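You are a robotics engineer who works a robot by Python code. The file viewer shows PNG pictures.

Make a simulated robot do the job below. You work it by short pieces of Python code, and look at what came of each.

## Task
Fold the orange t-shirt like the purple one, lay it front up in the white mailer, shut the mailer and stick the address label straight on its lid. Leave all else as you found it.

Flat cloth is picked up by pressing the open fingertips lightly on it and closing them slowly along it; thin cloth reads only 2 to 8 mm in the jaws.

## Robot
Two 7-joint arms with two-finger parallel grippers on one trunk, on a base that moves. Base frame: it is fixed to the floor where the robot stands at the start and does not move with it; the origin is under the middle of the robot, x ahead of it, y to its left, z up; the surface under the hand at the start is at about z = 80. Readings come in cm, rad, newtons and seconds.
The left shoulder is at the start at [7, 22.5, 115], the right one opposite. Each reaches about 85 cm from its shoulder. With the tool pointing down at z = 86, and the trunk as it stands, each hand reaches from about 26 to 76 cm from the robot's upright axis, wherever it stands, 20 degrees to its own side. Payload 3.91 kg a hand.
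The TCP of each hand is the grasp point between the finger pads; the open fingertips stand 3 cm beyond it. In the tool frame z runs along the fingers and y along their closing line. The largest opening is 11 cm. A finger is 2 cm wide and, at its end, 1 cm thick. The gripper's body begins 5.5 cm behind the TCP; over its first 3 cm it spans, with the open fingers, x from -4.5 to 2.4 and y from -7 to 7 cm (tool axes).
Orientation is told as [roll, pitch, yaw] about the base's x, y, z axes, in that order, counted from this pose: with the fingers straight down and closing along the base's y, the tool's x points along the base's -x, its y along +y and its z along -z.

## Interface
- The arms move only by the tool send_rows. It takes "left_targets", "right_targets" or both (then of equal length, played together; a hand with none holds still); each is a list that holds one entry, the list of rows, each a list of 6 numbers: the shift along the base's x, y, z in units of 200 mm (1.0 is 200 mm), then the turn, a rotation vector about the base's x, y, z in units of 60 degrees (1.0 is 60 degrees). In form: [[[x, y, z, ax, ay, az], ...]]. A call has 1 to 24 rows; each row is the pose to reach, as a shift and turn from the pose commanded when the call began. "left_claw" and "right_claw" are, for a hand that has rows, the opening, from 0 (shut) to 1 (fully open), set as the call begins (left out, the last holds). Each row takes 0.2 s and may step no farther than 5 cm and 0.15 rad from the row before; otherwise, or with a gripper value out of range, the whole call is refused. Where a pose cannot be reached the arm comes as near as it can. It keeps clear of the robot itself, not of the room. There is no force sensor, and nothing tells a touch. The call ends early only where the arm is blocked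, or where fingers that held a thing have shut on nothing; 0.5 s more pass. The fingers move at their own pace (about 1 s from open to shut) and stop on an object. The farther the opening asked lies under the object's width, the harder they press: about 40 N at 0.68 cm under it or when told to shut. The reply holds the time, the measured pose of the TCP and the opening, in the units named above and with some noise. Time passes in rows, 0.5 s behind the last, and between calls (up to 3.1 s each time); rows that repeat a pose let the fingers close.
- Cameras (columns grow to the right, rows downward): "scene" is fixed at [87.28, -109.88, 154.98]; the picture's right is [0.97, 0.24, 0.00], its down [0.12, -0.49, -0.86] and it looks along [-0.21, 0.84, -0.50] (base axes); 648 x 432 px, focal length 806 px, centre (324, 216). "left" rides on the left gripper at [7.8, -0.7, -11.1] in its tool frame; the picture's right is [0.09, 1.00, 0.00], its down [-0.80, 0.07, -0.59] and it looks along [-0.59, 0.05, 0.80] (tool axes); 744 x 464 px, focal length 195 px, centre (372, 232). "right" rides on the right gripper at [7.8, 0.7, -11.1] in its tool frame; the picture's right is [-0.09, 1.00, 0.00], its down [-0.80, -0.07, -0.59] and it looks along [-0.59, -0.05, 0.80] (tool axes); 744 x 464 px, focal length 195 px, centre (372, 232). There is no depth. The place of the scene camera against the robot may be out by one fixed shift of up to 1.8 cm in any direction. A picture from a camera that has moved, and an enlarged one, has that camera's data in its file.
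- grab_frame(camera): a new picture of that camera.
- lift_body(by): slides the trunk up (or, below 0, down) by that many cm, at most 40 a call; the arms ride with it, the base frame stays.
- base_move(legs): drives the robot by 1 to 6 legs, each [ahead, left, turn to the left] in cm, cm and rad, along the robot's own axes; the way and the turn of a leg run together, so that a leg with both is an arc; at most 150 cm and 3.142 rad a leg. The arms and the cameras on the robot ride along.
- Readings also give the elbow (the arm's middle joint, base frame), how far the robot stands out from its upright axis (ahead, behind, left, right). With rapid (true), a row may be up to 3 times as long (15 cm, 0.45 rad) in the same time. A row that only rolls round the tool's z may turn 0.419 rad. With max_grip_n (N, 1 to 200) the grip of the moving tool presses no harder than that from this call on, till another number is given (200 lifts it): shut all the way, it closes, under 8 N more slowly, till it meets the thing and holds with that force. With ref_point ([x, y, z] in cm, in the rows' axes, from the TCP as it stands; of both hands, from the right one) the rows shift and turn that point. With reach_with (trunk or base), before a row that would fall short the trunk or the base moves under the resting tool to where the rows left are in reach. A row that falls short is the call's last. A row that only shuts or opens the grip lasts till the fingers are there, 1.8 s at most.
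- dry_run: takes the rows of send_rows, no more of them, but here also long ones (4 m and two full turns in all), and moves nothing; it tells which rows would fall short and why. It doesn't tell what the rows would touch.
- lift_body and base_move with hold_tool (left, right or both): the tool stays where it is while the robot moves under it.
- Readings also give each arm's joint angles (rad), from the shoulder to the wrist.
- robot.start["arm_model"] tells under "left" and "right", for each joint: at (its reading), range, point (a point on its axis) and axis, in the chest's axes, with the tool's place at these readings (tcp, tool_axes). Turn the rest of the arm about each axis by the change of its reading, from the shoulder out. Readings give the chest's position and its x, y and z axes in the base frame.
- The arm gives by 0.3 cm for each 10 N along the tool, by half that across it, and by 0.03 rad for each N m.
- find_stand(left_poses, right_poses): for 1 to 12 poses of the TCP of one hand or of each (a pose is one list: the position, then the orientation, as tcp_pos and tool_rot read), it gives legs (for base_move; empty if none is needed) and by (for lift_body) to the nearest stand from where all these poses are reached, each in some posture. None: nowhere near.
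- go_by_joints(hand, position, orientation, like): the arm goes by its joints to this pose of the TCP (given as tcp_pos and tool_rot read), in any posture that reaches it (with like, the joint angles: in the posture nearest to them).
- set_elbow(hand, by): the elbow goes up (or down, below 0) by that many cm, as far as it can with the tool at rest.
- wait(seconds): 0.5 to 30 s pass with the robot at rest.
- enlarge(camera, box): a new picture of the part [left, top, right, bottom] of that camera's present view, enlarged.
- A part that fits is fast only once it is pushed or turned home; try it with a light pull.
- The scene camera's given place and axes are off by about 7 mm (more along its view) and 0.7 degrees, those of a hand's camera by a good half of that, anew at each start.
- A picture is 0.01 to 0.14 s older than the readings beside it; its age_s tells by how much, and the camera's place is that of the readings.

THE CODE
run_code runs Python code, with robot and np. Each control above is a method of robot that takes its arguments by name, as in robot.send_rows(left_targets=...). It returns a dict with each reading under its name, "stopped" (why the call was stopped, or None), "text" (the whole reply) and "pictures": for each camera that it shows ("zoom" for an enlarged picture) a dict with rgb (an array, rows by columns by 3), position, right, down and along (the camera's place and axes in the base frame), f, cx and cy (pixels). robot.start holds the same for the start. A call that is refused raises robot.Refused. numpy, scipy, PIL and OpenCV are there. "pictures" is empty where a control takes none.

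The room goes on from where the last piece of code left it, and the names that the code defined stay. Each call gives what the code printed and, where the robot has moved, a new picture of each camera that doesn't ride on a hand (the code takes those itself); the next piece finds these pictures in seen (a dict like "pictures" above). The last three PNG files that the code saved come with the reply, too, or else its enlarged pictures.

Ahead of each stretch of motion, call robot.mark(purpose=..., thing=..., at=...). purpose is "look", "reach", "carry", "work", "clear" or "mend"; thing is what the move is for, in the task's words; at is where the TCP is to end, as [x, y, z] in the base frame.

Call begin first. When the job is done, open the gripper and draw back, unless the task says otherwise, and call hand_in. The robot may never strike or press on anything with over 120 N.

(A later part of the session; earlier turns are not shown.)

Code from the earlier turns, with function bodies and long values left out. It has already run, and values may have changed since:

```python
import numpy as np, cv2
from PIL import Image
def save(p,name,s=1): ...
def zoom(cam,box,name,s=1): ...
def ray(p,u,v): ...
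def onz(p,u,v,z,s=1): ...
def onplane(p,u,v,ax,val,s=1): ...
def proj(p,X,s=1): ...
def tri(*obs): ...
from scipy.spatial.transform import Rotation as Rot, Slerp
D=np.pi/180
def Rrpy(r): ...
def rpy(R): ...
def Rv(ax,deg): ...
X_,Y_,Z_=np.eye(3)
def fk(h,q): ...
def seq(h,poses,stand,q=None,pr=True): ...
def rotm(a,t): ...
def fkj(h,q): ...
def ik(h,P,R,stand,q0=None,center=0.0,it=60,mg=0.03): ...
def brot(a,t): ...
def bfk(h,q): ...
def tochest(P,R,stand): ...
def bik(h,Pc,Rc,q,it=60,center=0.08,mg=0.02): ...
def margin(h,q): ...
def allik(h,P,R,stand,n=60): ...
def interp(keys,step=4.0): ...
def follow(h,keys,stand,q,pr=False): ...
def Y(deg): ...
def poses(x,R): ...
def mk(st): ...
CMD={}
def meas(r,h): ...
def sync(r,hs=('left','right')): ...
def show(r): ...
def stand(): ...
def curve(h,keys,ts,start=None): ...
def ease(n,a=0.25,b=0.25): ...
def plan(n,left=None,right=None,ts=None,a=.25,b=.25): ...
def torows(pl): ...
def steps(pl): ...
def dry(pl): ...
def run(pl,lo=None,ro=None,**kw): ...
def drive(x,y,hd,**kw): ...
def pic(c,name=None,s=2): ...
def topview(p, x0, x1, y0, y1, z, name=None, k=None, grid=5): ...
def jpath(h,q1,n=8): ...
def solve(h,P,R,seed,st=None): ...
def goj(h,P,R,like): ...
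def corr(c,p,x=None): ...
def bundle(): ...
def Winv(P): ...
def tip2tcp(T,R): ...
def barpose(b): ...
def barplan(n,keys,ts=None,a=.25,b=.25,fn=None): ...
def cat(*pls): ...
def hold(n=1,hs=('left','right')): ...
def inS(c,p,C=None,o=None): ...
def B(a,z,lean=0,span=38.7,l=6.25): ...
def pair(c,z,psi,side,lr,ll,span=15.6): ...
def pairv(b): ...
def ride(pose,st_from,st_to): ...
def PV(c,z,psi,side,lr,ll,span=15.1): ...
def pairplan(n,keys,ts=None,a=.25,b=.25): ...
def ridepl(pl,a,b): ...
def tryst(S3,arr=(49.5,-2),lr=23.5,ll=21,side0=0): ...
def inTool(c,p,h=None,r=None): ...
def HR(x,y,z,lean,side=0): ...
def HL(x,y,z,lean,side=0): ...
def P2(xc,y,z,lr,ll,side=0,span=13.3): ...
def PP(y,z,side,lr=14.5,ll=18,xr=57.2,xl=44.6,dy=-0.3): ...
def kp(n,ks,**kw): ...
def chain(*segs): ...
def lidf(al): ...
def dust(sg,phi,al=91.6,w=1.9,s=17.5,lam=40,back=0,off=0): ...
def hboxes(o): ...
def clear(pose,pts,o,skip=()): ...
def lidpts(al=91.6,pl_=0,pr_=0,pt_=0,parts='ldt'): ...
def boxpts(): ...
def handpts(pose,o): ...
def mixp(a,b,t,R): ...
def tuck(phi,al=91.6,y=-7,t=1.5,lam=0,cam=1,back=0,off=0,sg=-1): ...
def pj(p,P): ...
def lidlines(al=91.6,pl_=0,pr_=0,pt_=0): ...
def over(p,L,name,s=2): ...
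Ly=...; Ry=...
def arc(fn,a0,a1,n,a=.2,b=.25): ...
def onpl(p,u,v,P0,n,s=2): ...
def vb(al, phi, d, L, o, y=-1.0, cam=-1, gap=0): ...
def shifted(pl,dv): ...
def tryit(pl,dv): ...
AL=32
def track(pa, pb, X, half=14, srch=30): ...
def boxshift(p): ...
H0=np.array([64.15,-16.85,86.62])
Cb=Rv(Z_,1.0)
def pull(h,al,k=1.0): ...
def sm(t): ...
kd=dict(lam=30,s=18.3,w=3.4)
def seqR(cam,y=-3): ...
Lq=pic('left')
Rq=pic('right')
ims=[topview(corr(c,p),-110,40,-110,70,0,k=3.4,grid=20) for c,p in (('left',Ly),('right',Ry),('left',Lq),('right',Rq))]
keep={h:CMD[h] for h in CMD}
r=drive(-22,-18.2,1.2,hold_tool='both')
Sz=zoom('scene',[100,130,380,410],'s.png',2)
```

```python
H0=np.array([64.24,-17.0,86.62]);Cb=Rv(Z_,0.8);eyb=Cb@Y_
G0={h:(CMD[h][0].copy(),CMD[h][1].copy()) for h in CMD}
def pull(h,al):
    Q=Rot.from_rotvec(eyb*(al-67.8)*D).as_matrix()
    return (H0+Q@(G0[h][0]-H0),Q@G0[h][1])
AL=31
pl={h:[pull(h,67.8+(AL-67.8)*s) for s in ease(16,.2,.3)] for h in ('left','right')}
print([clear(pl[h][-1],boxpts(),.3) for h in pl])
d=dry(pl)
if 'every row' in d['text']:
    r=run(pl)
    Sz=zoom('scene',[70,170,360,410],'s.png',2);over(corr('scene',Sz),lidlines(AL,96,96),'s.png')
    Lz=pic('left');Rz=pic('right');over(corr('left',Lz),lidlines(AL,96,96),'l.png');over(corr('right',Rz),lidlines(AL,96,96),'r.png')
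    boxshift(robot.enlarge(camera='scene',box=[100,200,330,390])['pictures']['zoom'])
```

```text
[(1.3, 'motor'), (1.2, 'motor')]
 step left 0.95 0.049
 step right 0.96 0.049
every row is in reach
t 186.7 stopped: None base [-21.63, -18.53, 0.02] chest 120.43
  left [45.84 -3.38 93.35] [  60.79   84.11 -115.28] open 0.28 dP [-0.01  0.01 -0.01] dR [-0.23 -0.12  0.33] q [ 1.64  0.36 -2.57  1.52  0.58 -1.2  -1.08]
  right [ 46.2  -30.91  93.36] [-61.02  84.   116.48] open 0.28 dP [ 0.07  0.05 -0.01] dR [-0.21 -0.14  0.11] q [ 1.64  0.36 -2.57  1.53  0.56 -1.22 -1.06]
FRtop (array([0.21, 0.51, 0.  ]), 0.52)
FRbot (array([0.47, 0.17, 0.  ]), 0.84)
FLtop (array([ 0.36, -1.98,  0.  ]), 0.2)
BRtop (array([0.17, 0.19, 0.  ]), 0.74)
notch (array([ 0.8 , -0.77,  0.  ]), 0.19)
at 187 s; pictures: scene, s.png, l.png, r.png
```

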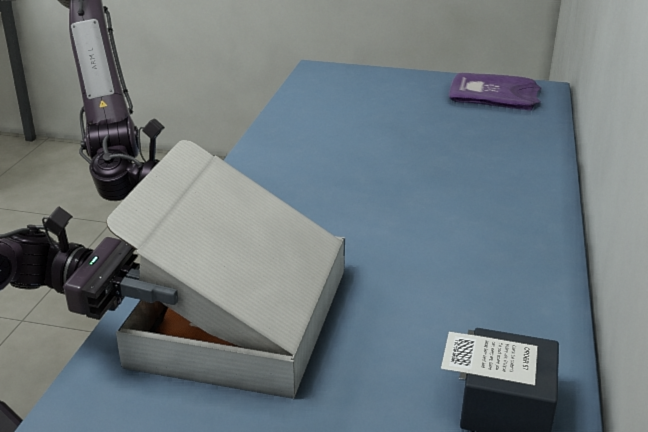

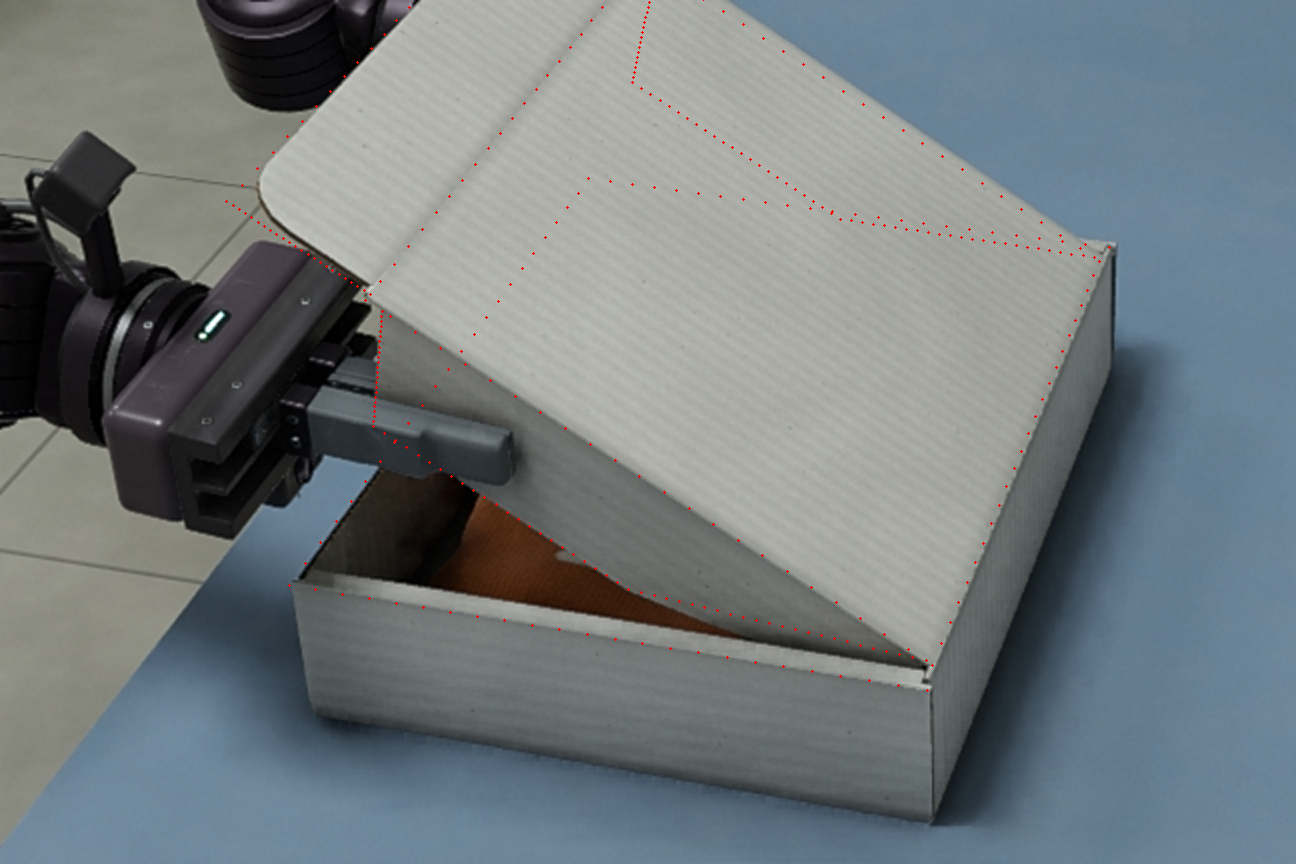

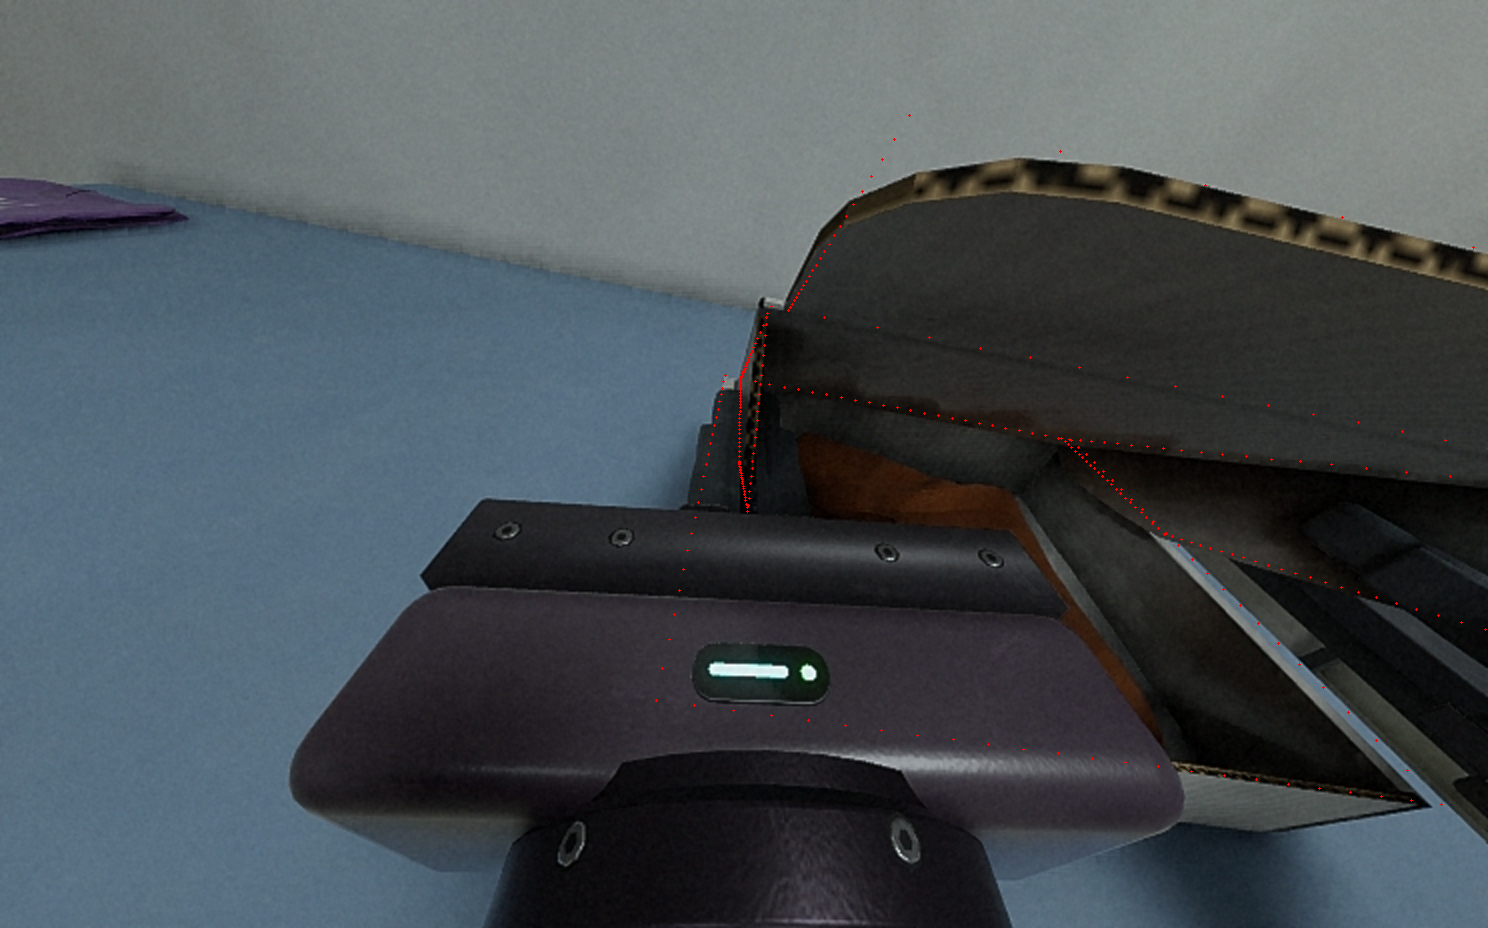

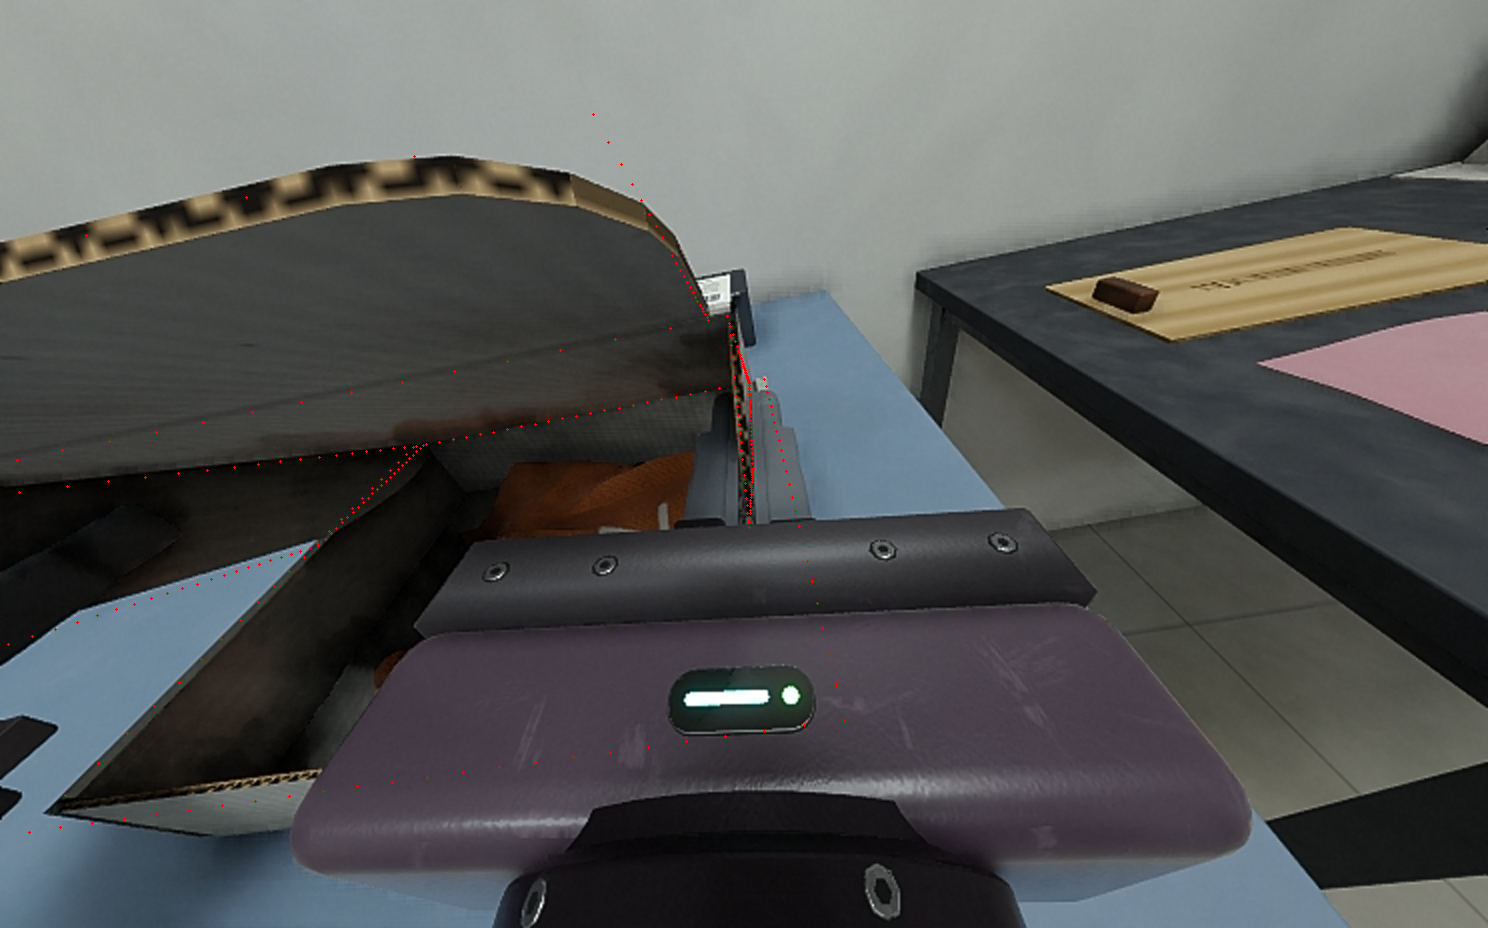

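```python
H0=np.array([64.4,-17.0,86.62]);AL=31.2
def seat(h,al):
    es,en,ey=lidf(al);T=CMD[h][0]+3*CMD[h][1][:,2]-H0;z=-CMD[h][1][:,2]
    return round(T@es,2),round(T@en,2),round(abs(T@ey),2),round(np.degrees(np.arctan2(z@en,z@es)),1)
print(seat('left',AL),seat('right',AL))
kd=dict(lam=31,s=18.2,w=3.3,al=AL)
tgt=dust(1,90,**kd)
print([ (p,clear(tgt,lidpts(AL,pt_=p,parts='t'),.3)) for p in (30,60,75,90,100,108)],clear(tgt,boxpts(),.3))
pl=cat(hold(3,['left']),plan(5,left=[tgt],a=.35,b=.35));d=dry(pl)
if 'every row' in d['text']:
    robot.mark(purpose='work',thing='left side flap of the white mailer',at=[float(v) for v in tgt[0]])
    r=run(pl,lo=2.8,max_grip_n=200)
    Lz=zoom('left',[280,60,560,290],'l.png',2);Sz=zoom('scene',[70,130,360,410],'s.png',2)
```

```text
(np.float64(16.56), np.float64(2.33), np.float64(14.01), np.float64(28.2)) (np.float64(16.65), np.float64(2.38), np.float64(13.87), np.float64(28.1))
[(30, (3.5, 'hous')), (60, (0.5, 'hous')), (75, (0.5, 'fin+')), (90, (-0.5, 'fin+')), (100, (-0.6, 'fin+')), (108, (-0.6, 'fin+'))] (1.8, 'motor')
 step left 0.52 0.029
every row is in reach
t 189.4 stopped: None base [-21.63, -18.53, 0.02] chest 120.4
  left [43.94 -3.33 93.31] [-34.32  89.73 146.62] open 2.76 dP [ 0.01 -0.15  0.07] dR [0.15 0.03 0.14] q [ 1.54  0.41 -2.57  1.52  0.97 -1.13 -1.53]
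  right [ 46.08 -30.75  93.29] [-61.08  84.22 116.48] open 0.28 dP [-0.05  0.21 -0.08] dR [-0.41 -0.24  0.17] q [ 1.64  0.36 -2.58  1.53  0.56 -1.22 -1.06]
at 189 s; pictures: scene, l.png, s.png
```

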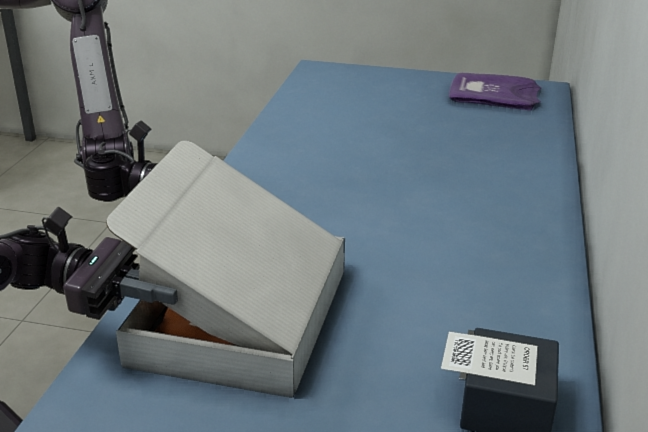

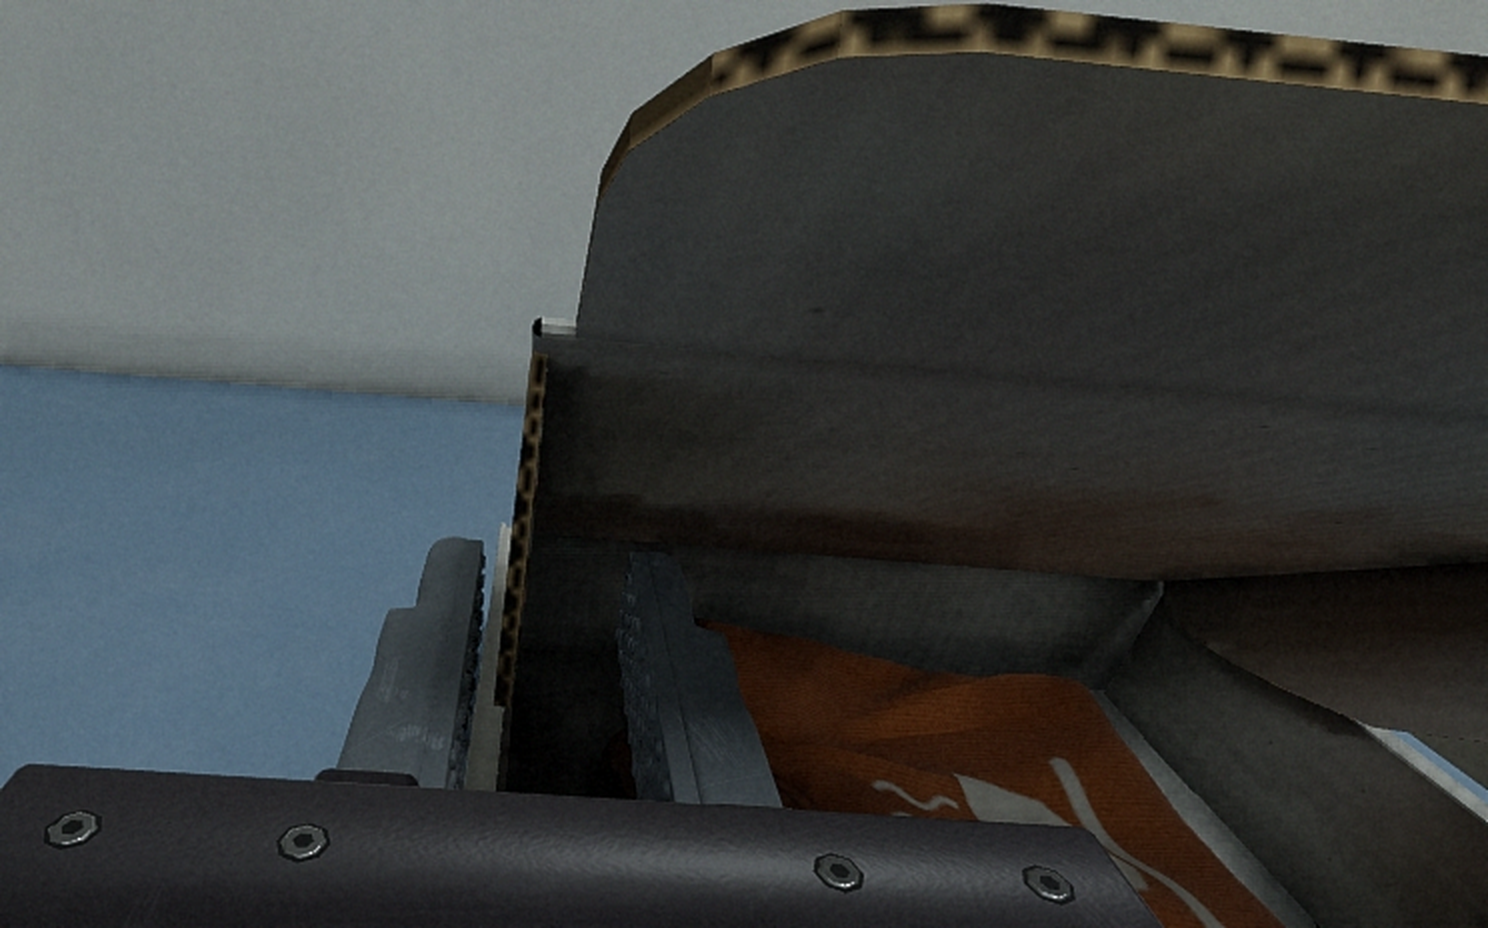

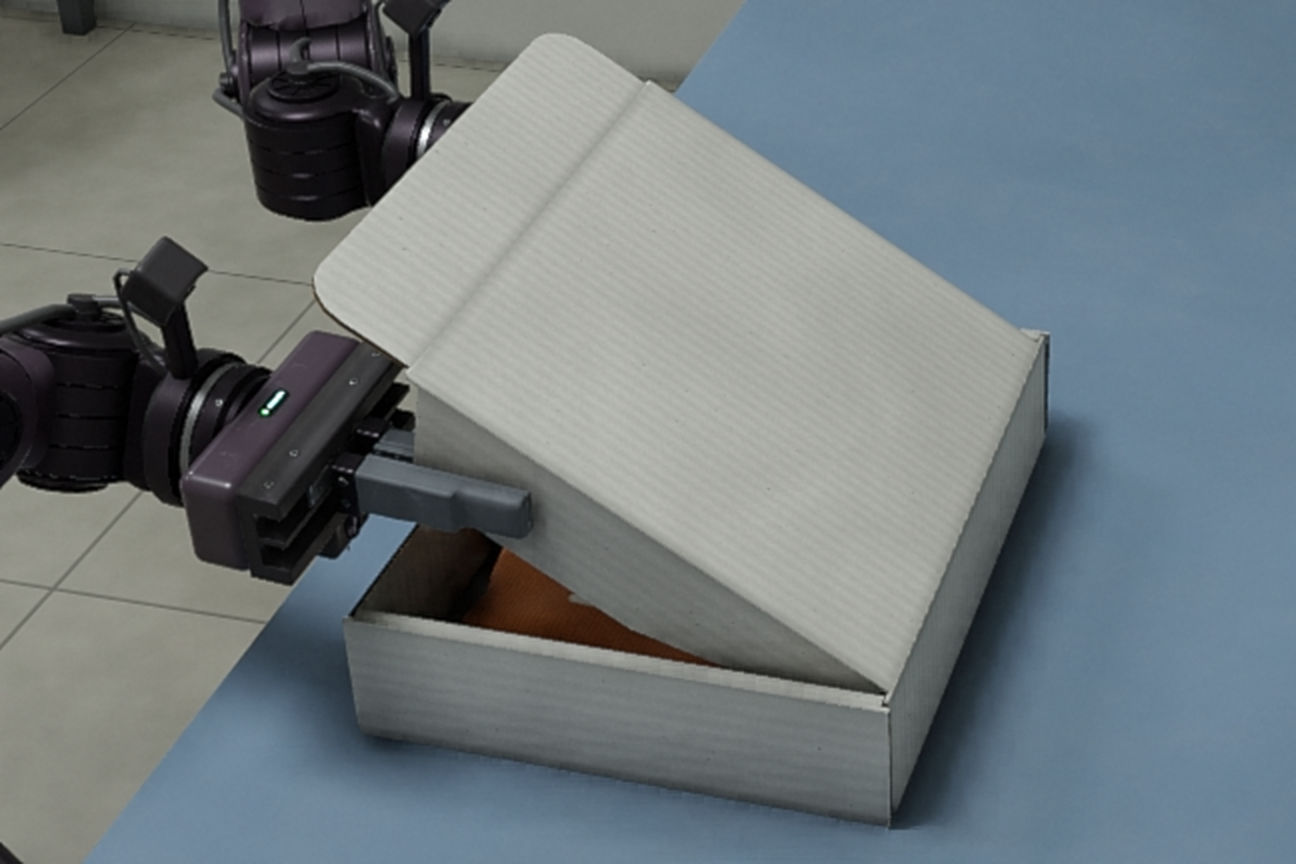

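```python
Rz=zoom('right',[190,60,470,290],'r.png',2)
s_,l_,r_=corr('scene',Sz),corr('left',Lz),corr('right',Rz)
print('lidL',tri((s_,647,83,2),(l_,538,327,2)))
Lf2=zoom('left',[560,330,744,464],'l.png',2);Rf2=zoom('right',[0,330,184,464],'r2.png',2)
```

```text
lidL (array([43.53, -2.71, 98.86]), [0.08, 0.08])
at 189 s; pictures: r.png, l.png, r2.png
```

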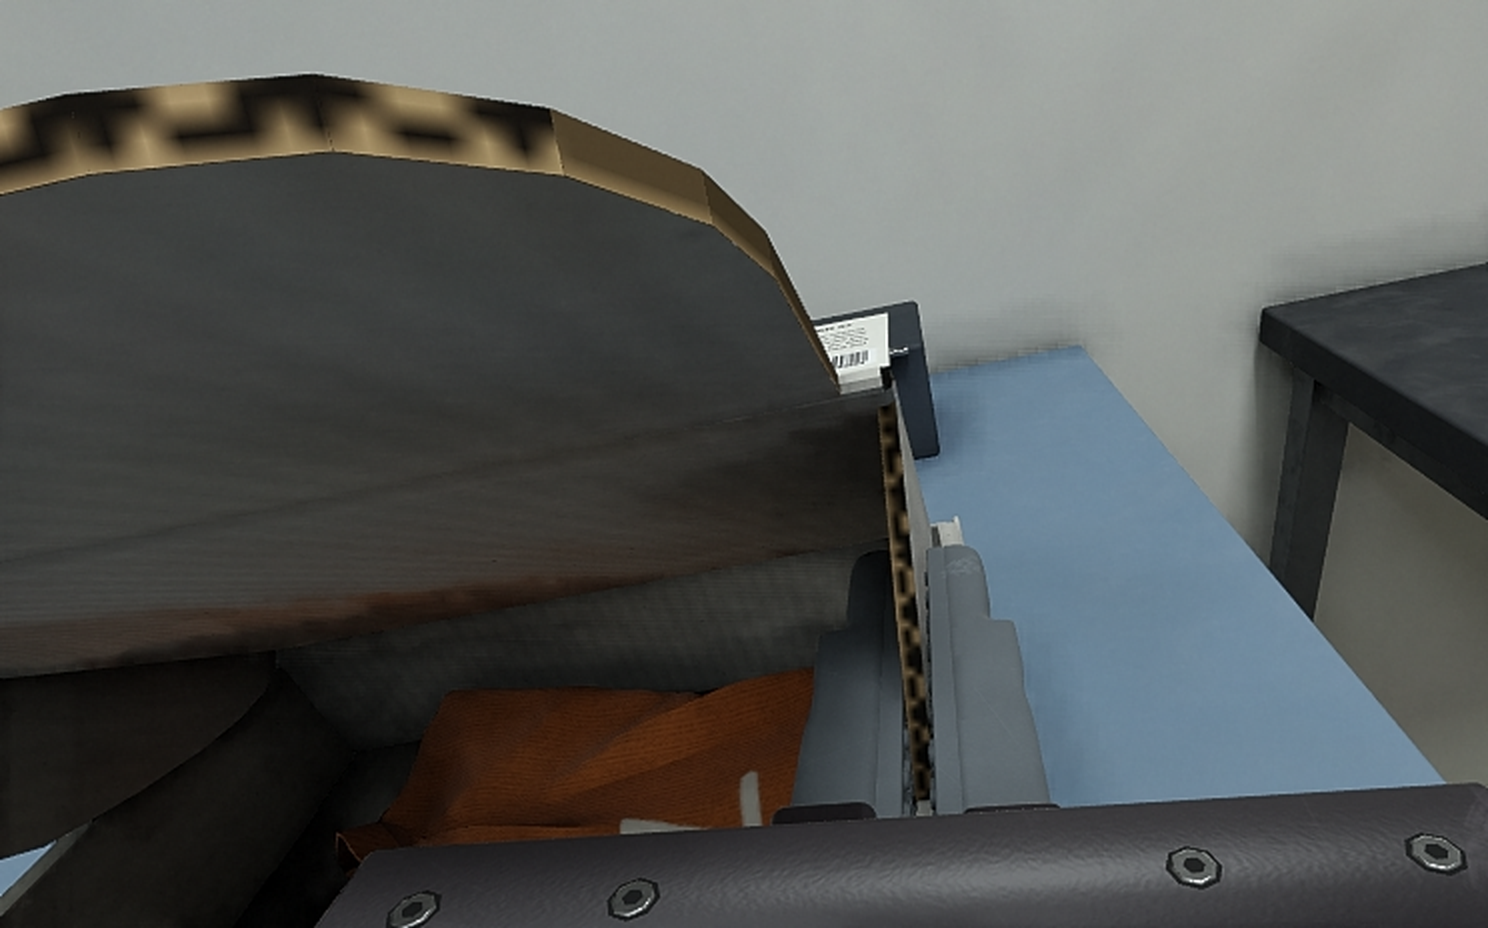

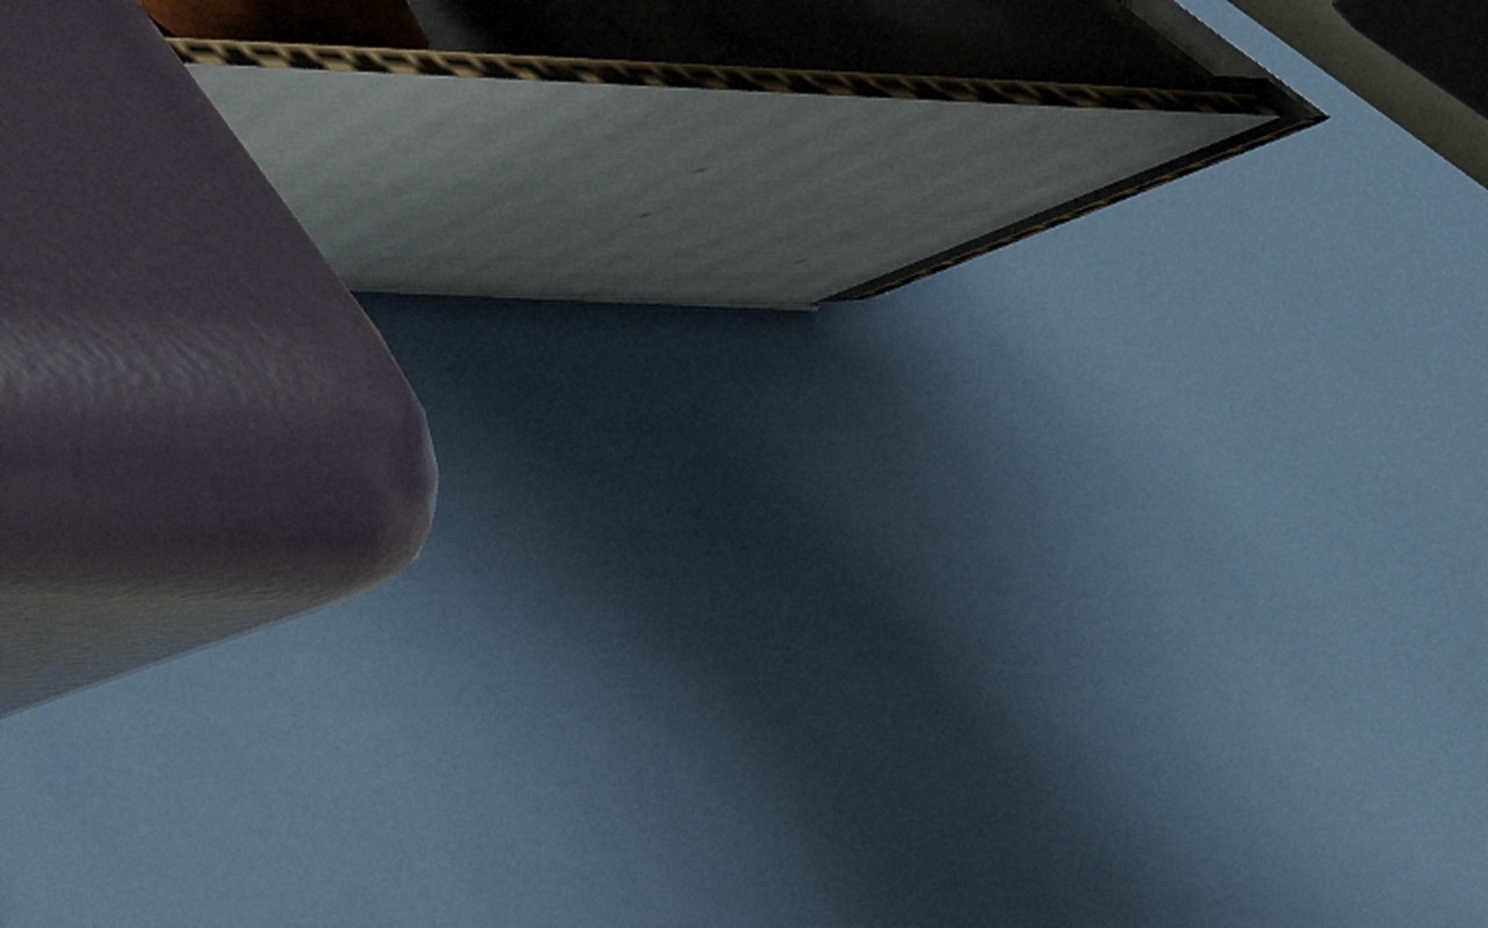

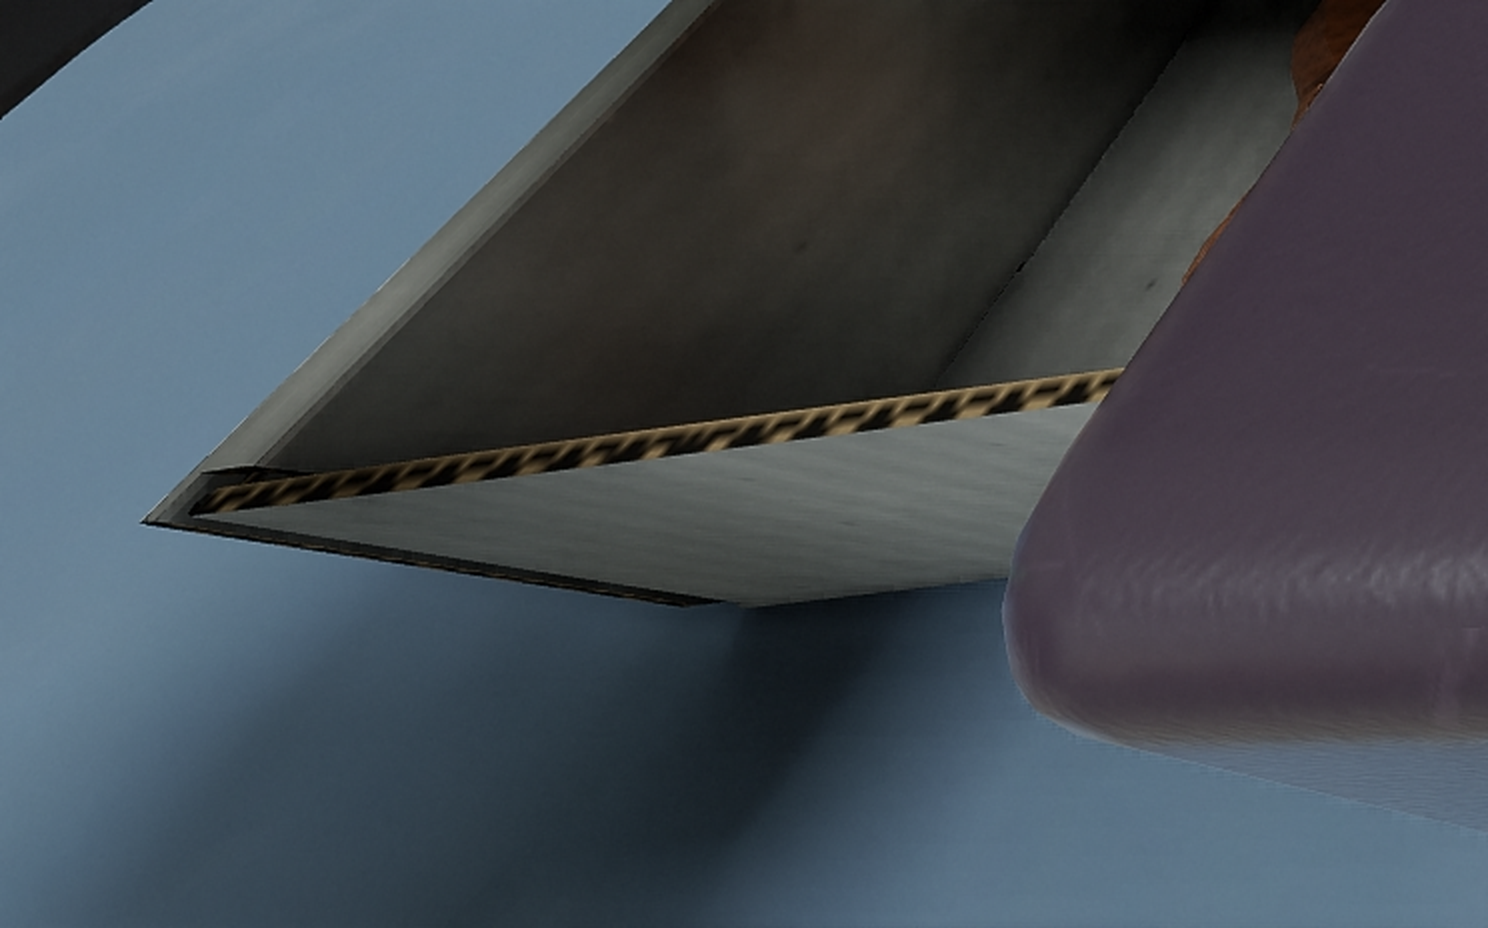

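```python
lf,rf=corr('left',Lf2),corr('right',Rf2)
print('lidR',tri((s_,411,374,2),(r_,886,378,2)))
print('FR',tri((s_,345,621,2),(lf,1328,117,2)),onz(lf,1328,117,86.5,2).round(2),onz(s_,345,621,86.5,2).round(2))
print('FL',onz(rf,141,522,86.5,2).round(2))
print('BR',tri((s_,890,711,2),(r_,959,517,2)),onz(s_,890,711,86.55,2).round(2))
print('BL',tri((s_,1049,333,2),(l_,501,524,2)),onz(s_,1049,333,86.55,2).round(2))
print('front wall top outer',onz(lf,1280,116,86.5,2).round(2),onz(lf,190,64,86.5,2).round(2),onz(rf,193,515,86.5,2).round(2),onz(rf,1105,401,86.5,2).round(2))
print('front wall top inner',onz(lf,1240,92,86.5,2).round(2),onz(lf,165,36,86.5,2).round(2),onz(rf,225,486,86.5,2).round(2),onz(rf,1122,368,86.5,2).round(2))
es,en,ey=lidf(AL)
for nm,u,v in (('top',540,355),('corner',503,703)):
    for sv in ((23.2,) if nm=='top' else (21.5,21.7)):
        X=onpl(l_,u,v,H0+sv*es,es);print(nm,X.round(2),((X-H0)@en).round(2),((X-CMD['left'][0])@CMD['left'][1]).round(2))
```

```text
lidR (array([ 44.08, -31.23,  99.06]), [0.11, 0.11])
FR (array([ 39.95, -32.25,  86.42]), [0.1, 0.1]) [ 39.84 -32.18  86.5 ] [ 40.11 -32.33  86.5 ]
FL [40.14 -1.54 86.5 ]
BR (array([ 64.69, -32.4 ,  86.78]), [0.03, 0.03]) [ 64.62 -32.1   86.55]
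BL (array([64.33, -1.33, 86.43]), [0.16, 0.16]) [64.39 -1.25 86.55]
front wall top outer [ 39.82 -31.55  86.5 ] [ 39.74 -18.35  86.5 ] [40.15 -2.21 86.5 ] [ 40.2  -13.36  86.5 ]
front wall top inner [ 40.08 -31.43  86.5 ] [ 40.05 -18.28  86.5 ] [40.39 -2.25 86.5 ] [ 40.49 -13.3   86.5 ]
top [44.15 -2.8  98.29] 0.4 [ 5.06 -0.38  0.21]
corner [42.92 -2.57 93.  ] 5.56 [-0.24 -0.63 -1.  ]
corner [42.76 -2.57 93.12] 5.54 [-0.12 -0.63 -1.15]
at 189 s; pictures: none, as the robot has not moved
```

```python
H0=np.array([64.4,-16.8,86.6]);Cb=Rv(Z_,0.7);eyb=Cb@Y_;LL=24.0;HW=14.2;AL=31.0
pL=(CMD['left'][0]+np.array([0,0.5,0]),CMD['left'][1])
robot.mark(purpose='work',thing='left side flap of the white mailer',at=[float(v) for v in pL[0]])
r=run({'left':[pL]*4},lo=0,max_grip_n=40)
p0=CMD['right']
k0=(p0[0]+np.array([0,-.7,0]),p0[1])
k1=(k0[0]-6.3*p0[1][:,2]+np.array([0,-.3,.3]),Rv(Y_,4)@p0[1])
k2=tip2tcp(H0+Cb@np.array([-24.5,-19,10.5]),Cb@Rv(Y_,-68)@Y(168))
k3=tip2tcp(H0+Cb@np.array([-25,-19,19]),Cb@Rv(Y_,-42)@Y(140))
k4=tip2tcp(H0+Cb@np.array([-22.5,-9,20.5]),Cb@Rv(Y_,-20)@Y(105))
k5=vb(AL,0,4,11,7,y=0,gap=1.5)
pA=cat({'right':[k0]*3},plan(21,right=[k1,k2,k3,k4,k5],a=.15,b=.2)) if False else None
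sv=CMD['right'];CMD['right']=k0
pB=plan(30,right=[k1,k2,k3,k4,k5],a=.15,b=.2);CMD['right']=sv
LP=np.vstack([lidpts(AL,88,88),boxpts()]);HP=handpts(CMD['left'],.3)
for i,p in enumerate(pB['right']):
    o=2.8 if i<10 else 7
    print(i,(p[0]+3*p[1][:,2]).round(1),clear(p,LP,o),clear(p,HP,o)[0])
steps(pB)
print(tryit({'right':pB['right'][1::2]+[vb(AL,50,4,11,7,y=0),vb(AL,108,4,11,7,y=0),vb(12,108,4,30,7,y=0)]},(0,0,0)))
```

```text
t 190.2 stopped: None base [-21.63, -18.53, 0.02] chest 120.42
  left [43.97 -2.78 93.24] [-18.22  89.61 162.61] open 0.24 dP [ 0.04 -0.1   0.  ] dR [0.12 0.17 0.03] q [ 1.53  0.43 -2.55  1.52  0.98 -1.11 -1.56]
  right [ 46.09 -30.77  93.29] [-60.79  84.22 116.71] open 0.28 dP [-0.04  0.19 -0.08] dR [-0.43 -0.22  0.12] q [ 1.64  0.36 -2.58  1.53  0.56 -1.22 -1.06]
0 [ 48.6 -31.8  93.2] (0.8, 'tip-') 14.2
1 [ 47.1 -31.8  93.2] (0.8, 'tip-') 14.1
2 [ 45.  -31.8  93.3] (0.9, 'tip-') 14.2
3 [ 43.1 -31.8  93.6] (1.0, 'tip-') 14.3
4 [ 41.9 -32.4  94. ] (1.6, 'tip-') 15.0
5 [ 40.9 -34.2  95.1] (2.8, 'tip-') 16.9
6 [ 40.3 -35.8  96.5] (3.7, 'fin-') 18.8
7 [ 40.1 -36.1  97.6] (3.2, 'fin-') 19.5
8 [ 40.  -36.2  98.9] (2.8, 'fin-') 20.0
9 [ 40.  -36.2 100.2] (2.6, 'fin-') 20.8
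10 [ 39.9 -36.2 101.6] (1.4, 'tip-') 21.9
11 [ 39.8 -36.2 102.9] (2.6, 'tip-') 23.0
12 [ 39.8 -36.2 104. ] (3.6, 'tip-') 23.7
13 [ 39.7 -36.1 104.9] (4.5, 'tip-') 24.4
14 [ 39.6 -36.1 105.5] (5.2, 'tip-') 25.0
15 [ 39.6 -36.  105.8] (5.6, 'tip-') 25.3
16 [ 39.8 -35.5 106.2] (5.9, 'tip-') 25.2
17 [ 40.  -34.6 106.4] (6.0, 'tip+') 24.4
18 [ 40.2 -33.4 106.7] (5.0, 'tip+') 23.6
19 [ 40.6 -31.9 106.9] (4.0, 'tip+') 22.6
20 [ 41.  -30.3 107. ] (3.6, 'tip+') 21.7
21 [ 41.4 -28.7 107.1] (3.7, 'tip+') 20.7
22 [ 41.8 -27.  107.1] (3.7, 'tip+') 19.6
23 [ 42.2 -25.3 107. ] (3.7, 'tip+') 18.3
24 [ 42.8 -23.5 106.4] (3.2, 'tip+') 16.5
25 [ 43.3 -21.5 105.5] (2.4, 'tip+') 14.3
26 [ 43.9 -19.7 104.6] (1.7, 'tip+') 12.2
27 [ 44.3 -18.3 103.8] (1.3, 'tip+') 10.6
28 [ 44.6 -17.4 103.3] (1.1, 'tip+') 9.6
29 [ 44.7 -17.  103.1] (1.0, 'tip+') 9.3
 step right 2.46 0.086
every row is in reach
at 190 s; pictures: scene
```

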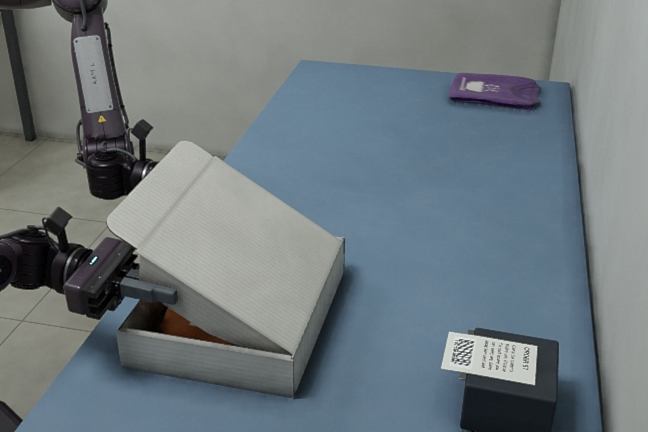

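```python
k5=vb(AL,0,4.2,11,7,y=0,gap=1.5)
sv=CMD['right'];CMD['right']=k0
pB=plan(22,right=[k1,k2,k3,k4,k5],a=.15,b=.18);CMD['right']=sv
pl=cat({'right':[k0]*2},pB)
print([clear(p,LP,2.8)[0] for p in pl['right']])
d=dry(pl)
if 'every row' in d['text']:
    robot.mark(purpose='reach',thing='tuck flap of the white mailer',at=[float(v) for v in k5[0]])
    r=run(pl,ro=2.8,max_grip_n=200)
    Lz=pic('left');Rz=pic('right');Sz=zoom('scene',[70,100,360,410],'s.png',2)
    LN=lidlines(AL,88,88);over(corr('left',Lz),LN,'l.png');over(corr('right',Rz),LN,'r.png');over(corr('scene',Sz),LN,'s.png')
```

```text
[0.8, 0.8, 0.8, 0.8, 1.0, 2.1, 3.8, 3.1, 2.7, 2.7, 3.2, 4.2, 5.0, 5.4, 5.3, 4.6, 3.8, 4.0, 4.2, 4.2, 3.7, 3.0, 2.6, 2.4]
 step right 3.4 0.117
every row is in reach
t 195.7 stopped: None base [-21.63, -18.53, 0.02] chest 120.47
  left [44.   -2.74 93.26] [-37.47  89.5  143.41] open 0.21 dP [ 0.07 -0.06  0.02] dR [0.3  0.2  0.08] q [ 1.53  0.43 -2.55  1.52  0.98 -1.11 -1.56]
  right [ 44.15 -16.54 106.16] [-11.12   0.52  91.1 ] open 2.76 dP [0.21 0.51 0.01] dR [-0.51 -0.12  0.4 ] q [ 1.93 -0.27 -2.19  0.51 -1.36  0.65  0.81]
at 196 s; pictures: scene, l.png, r.png, s.png
```

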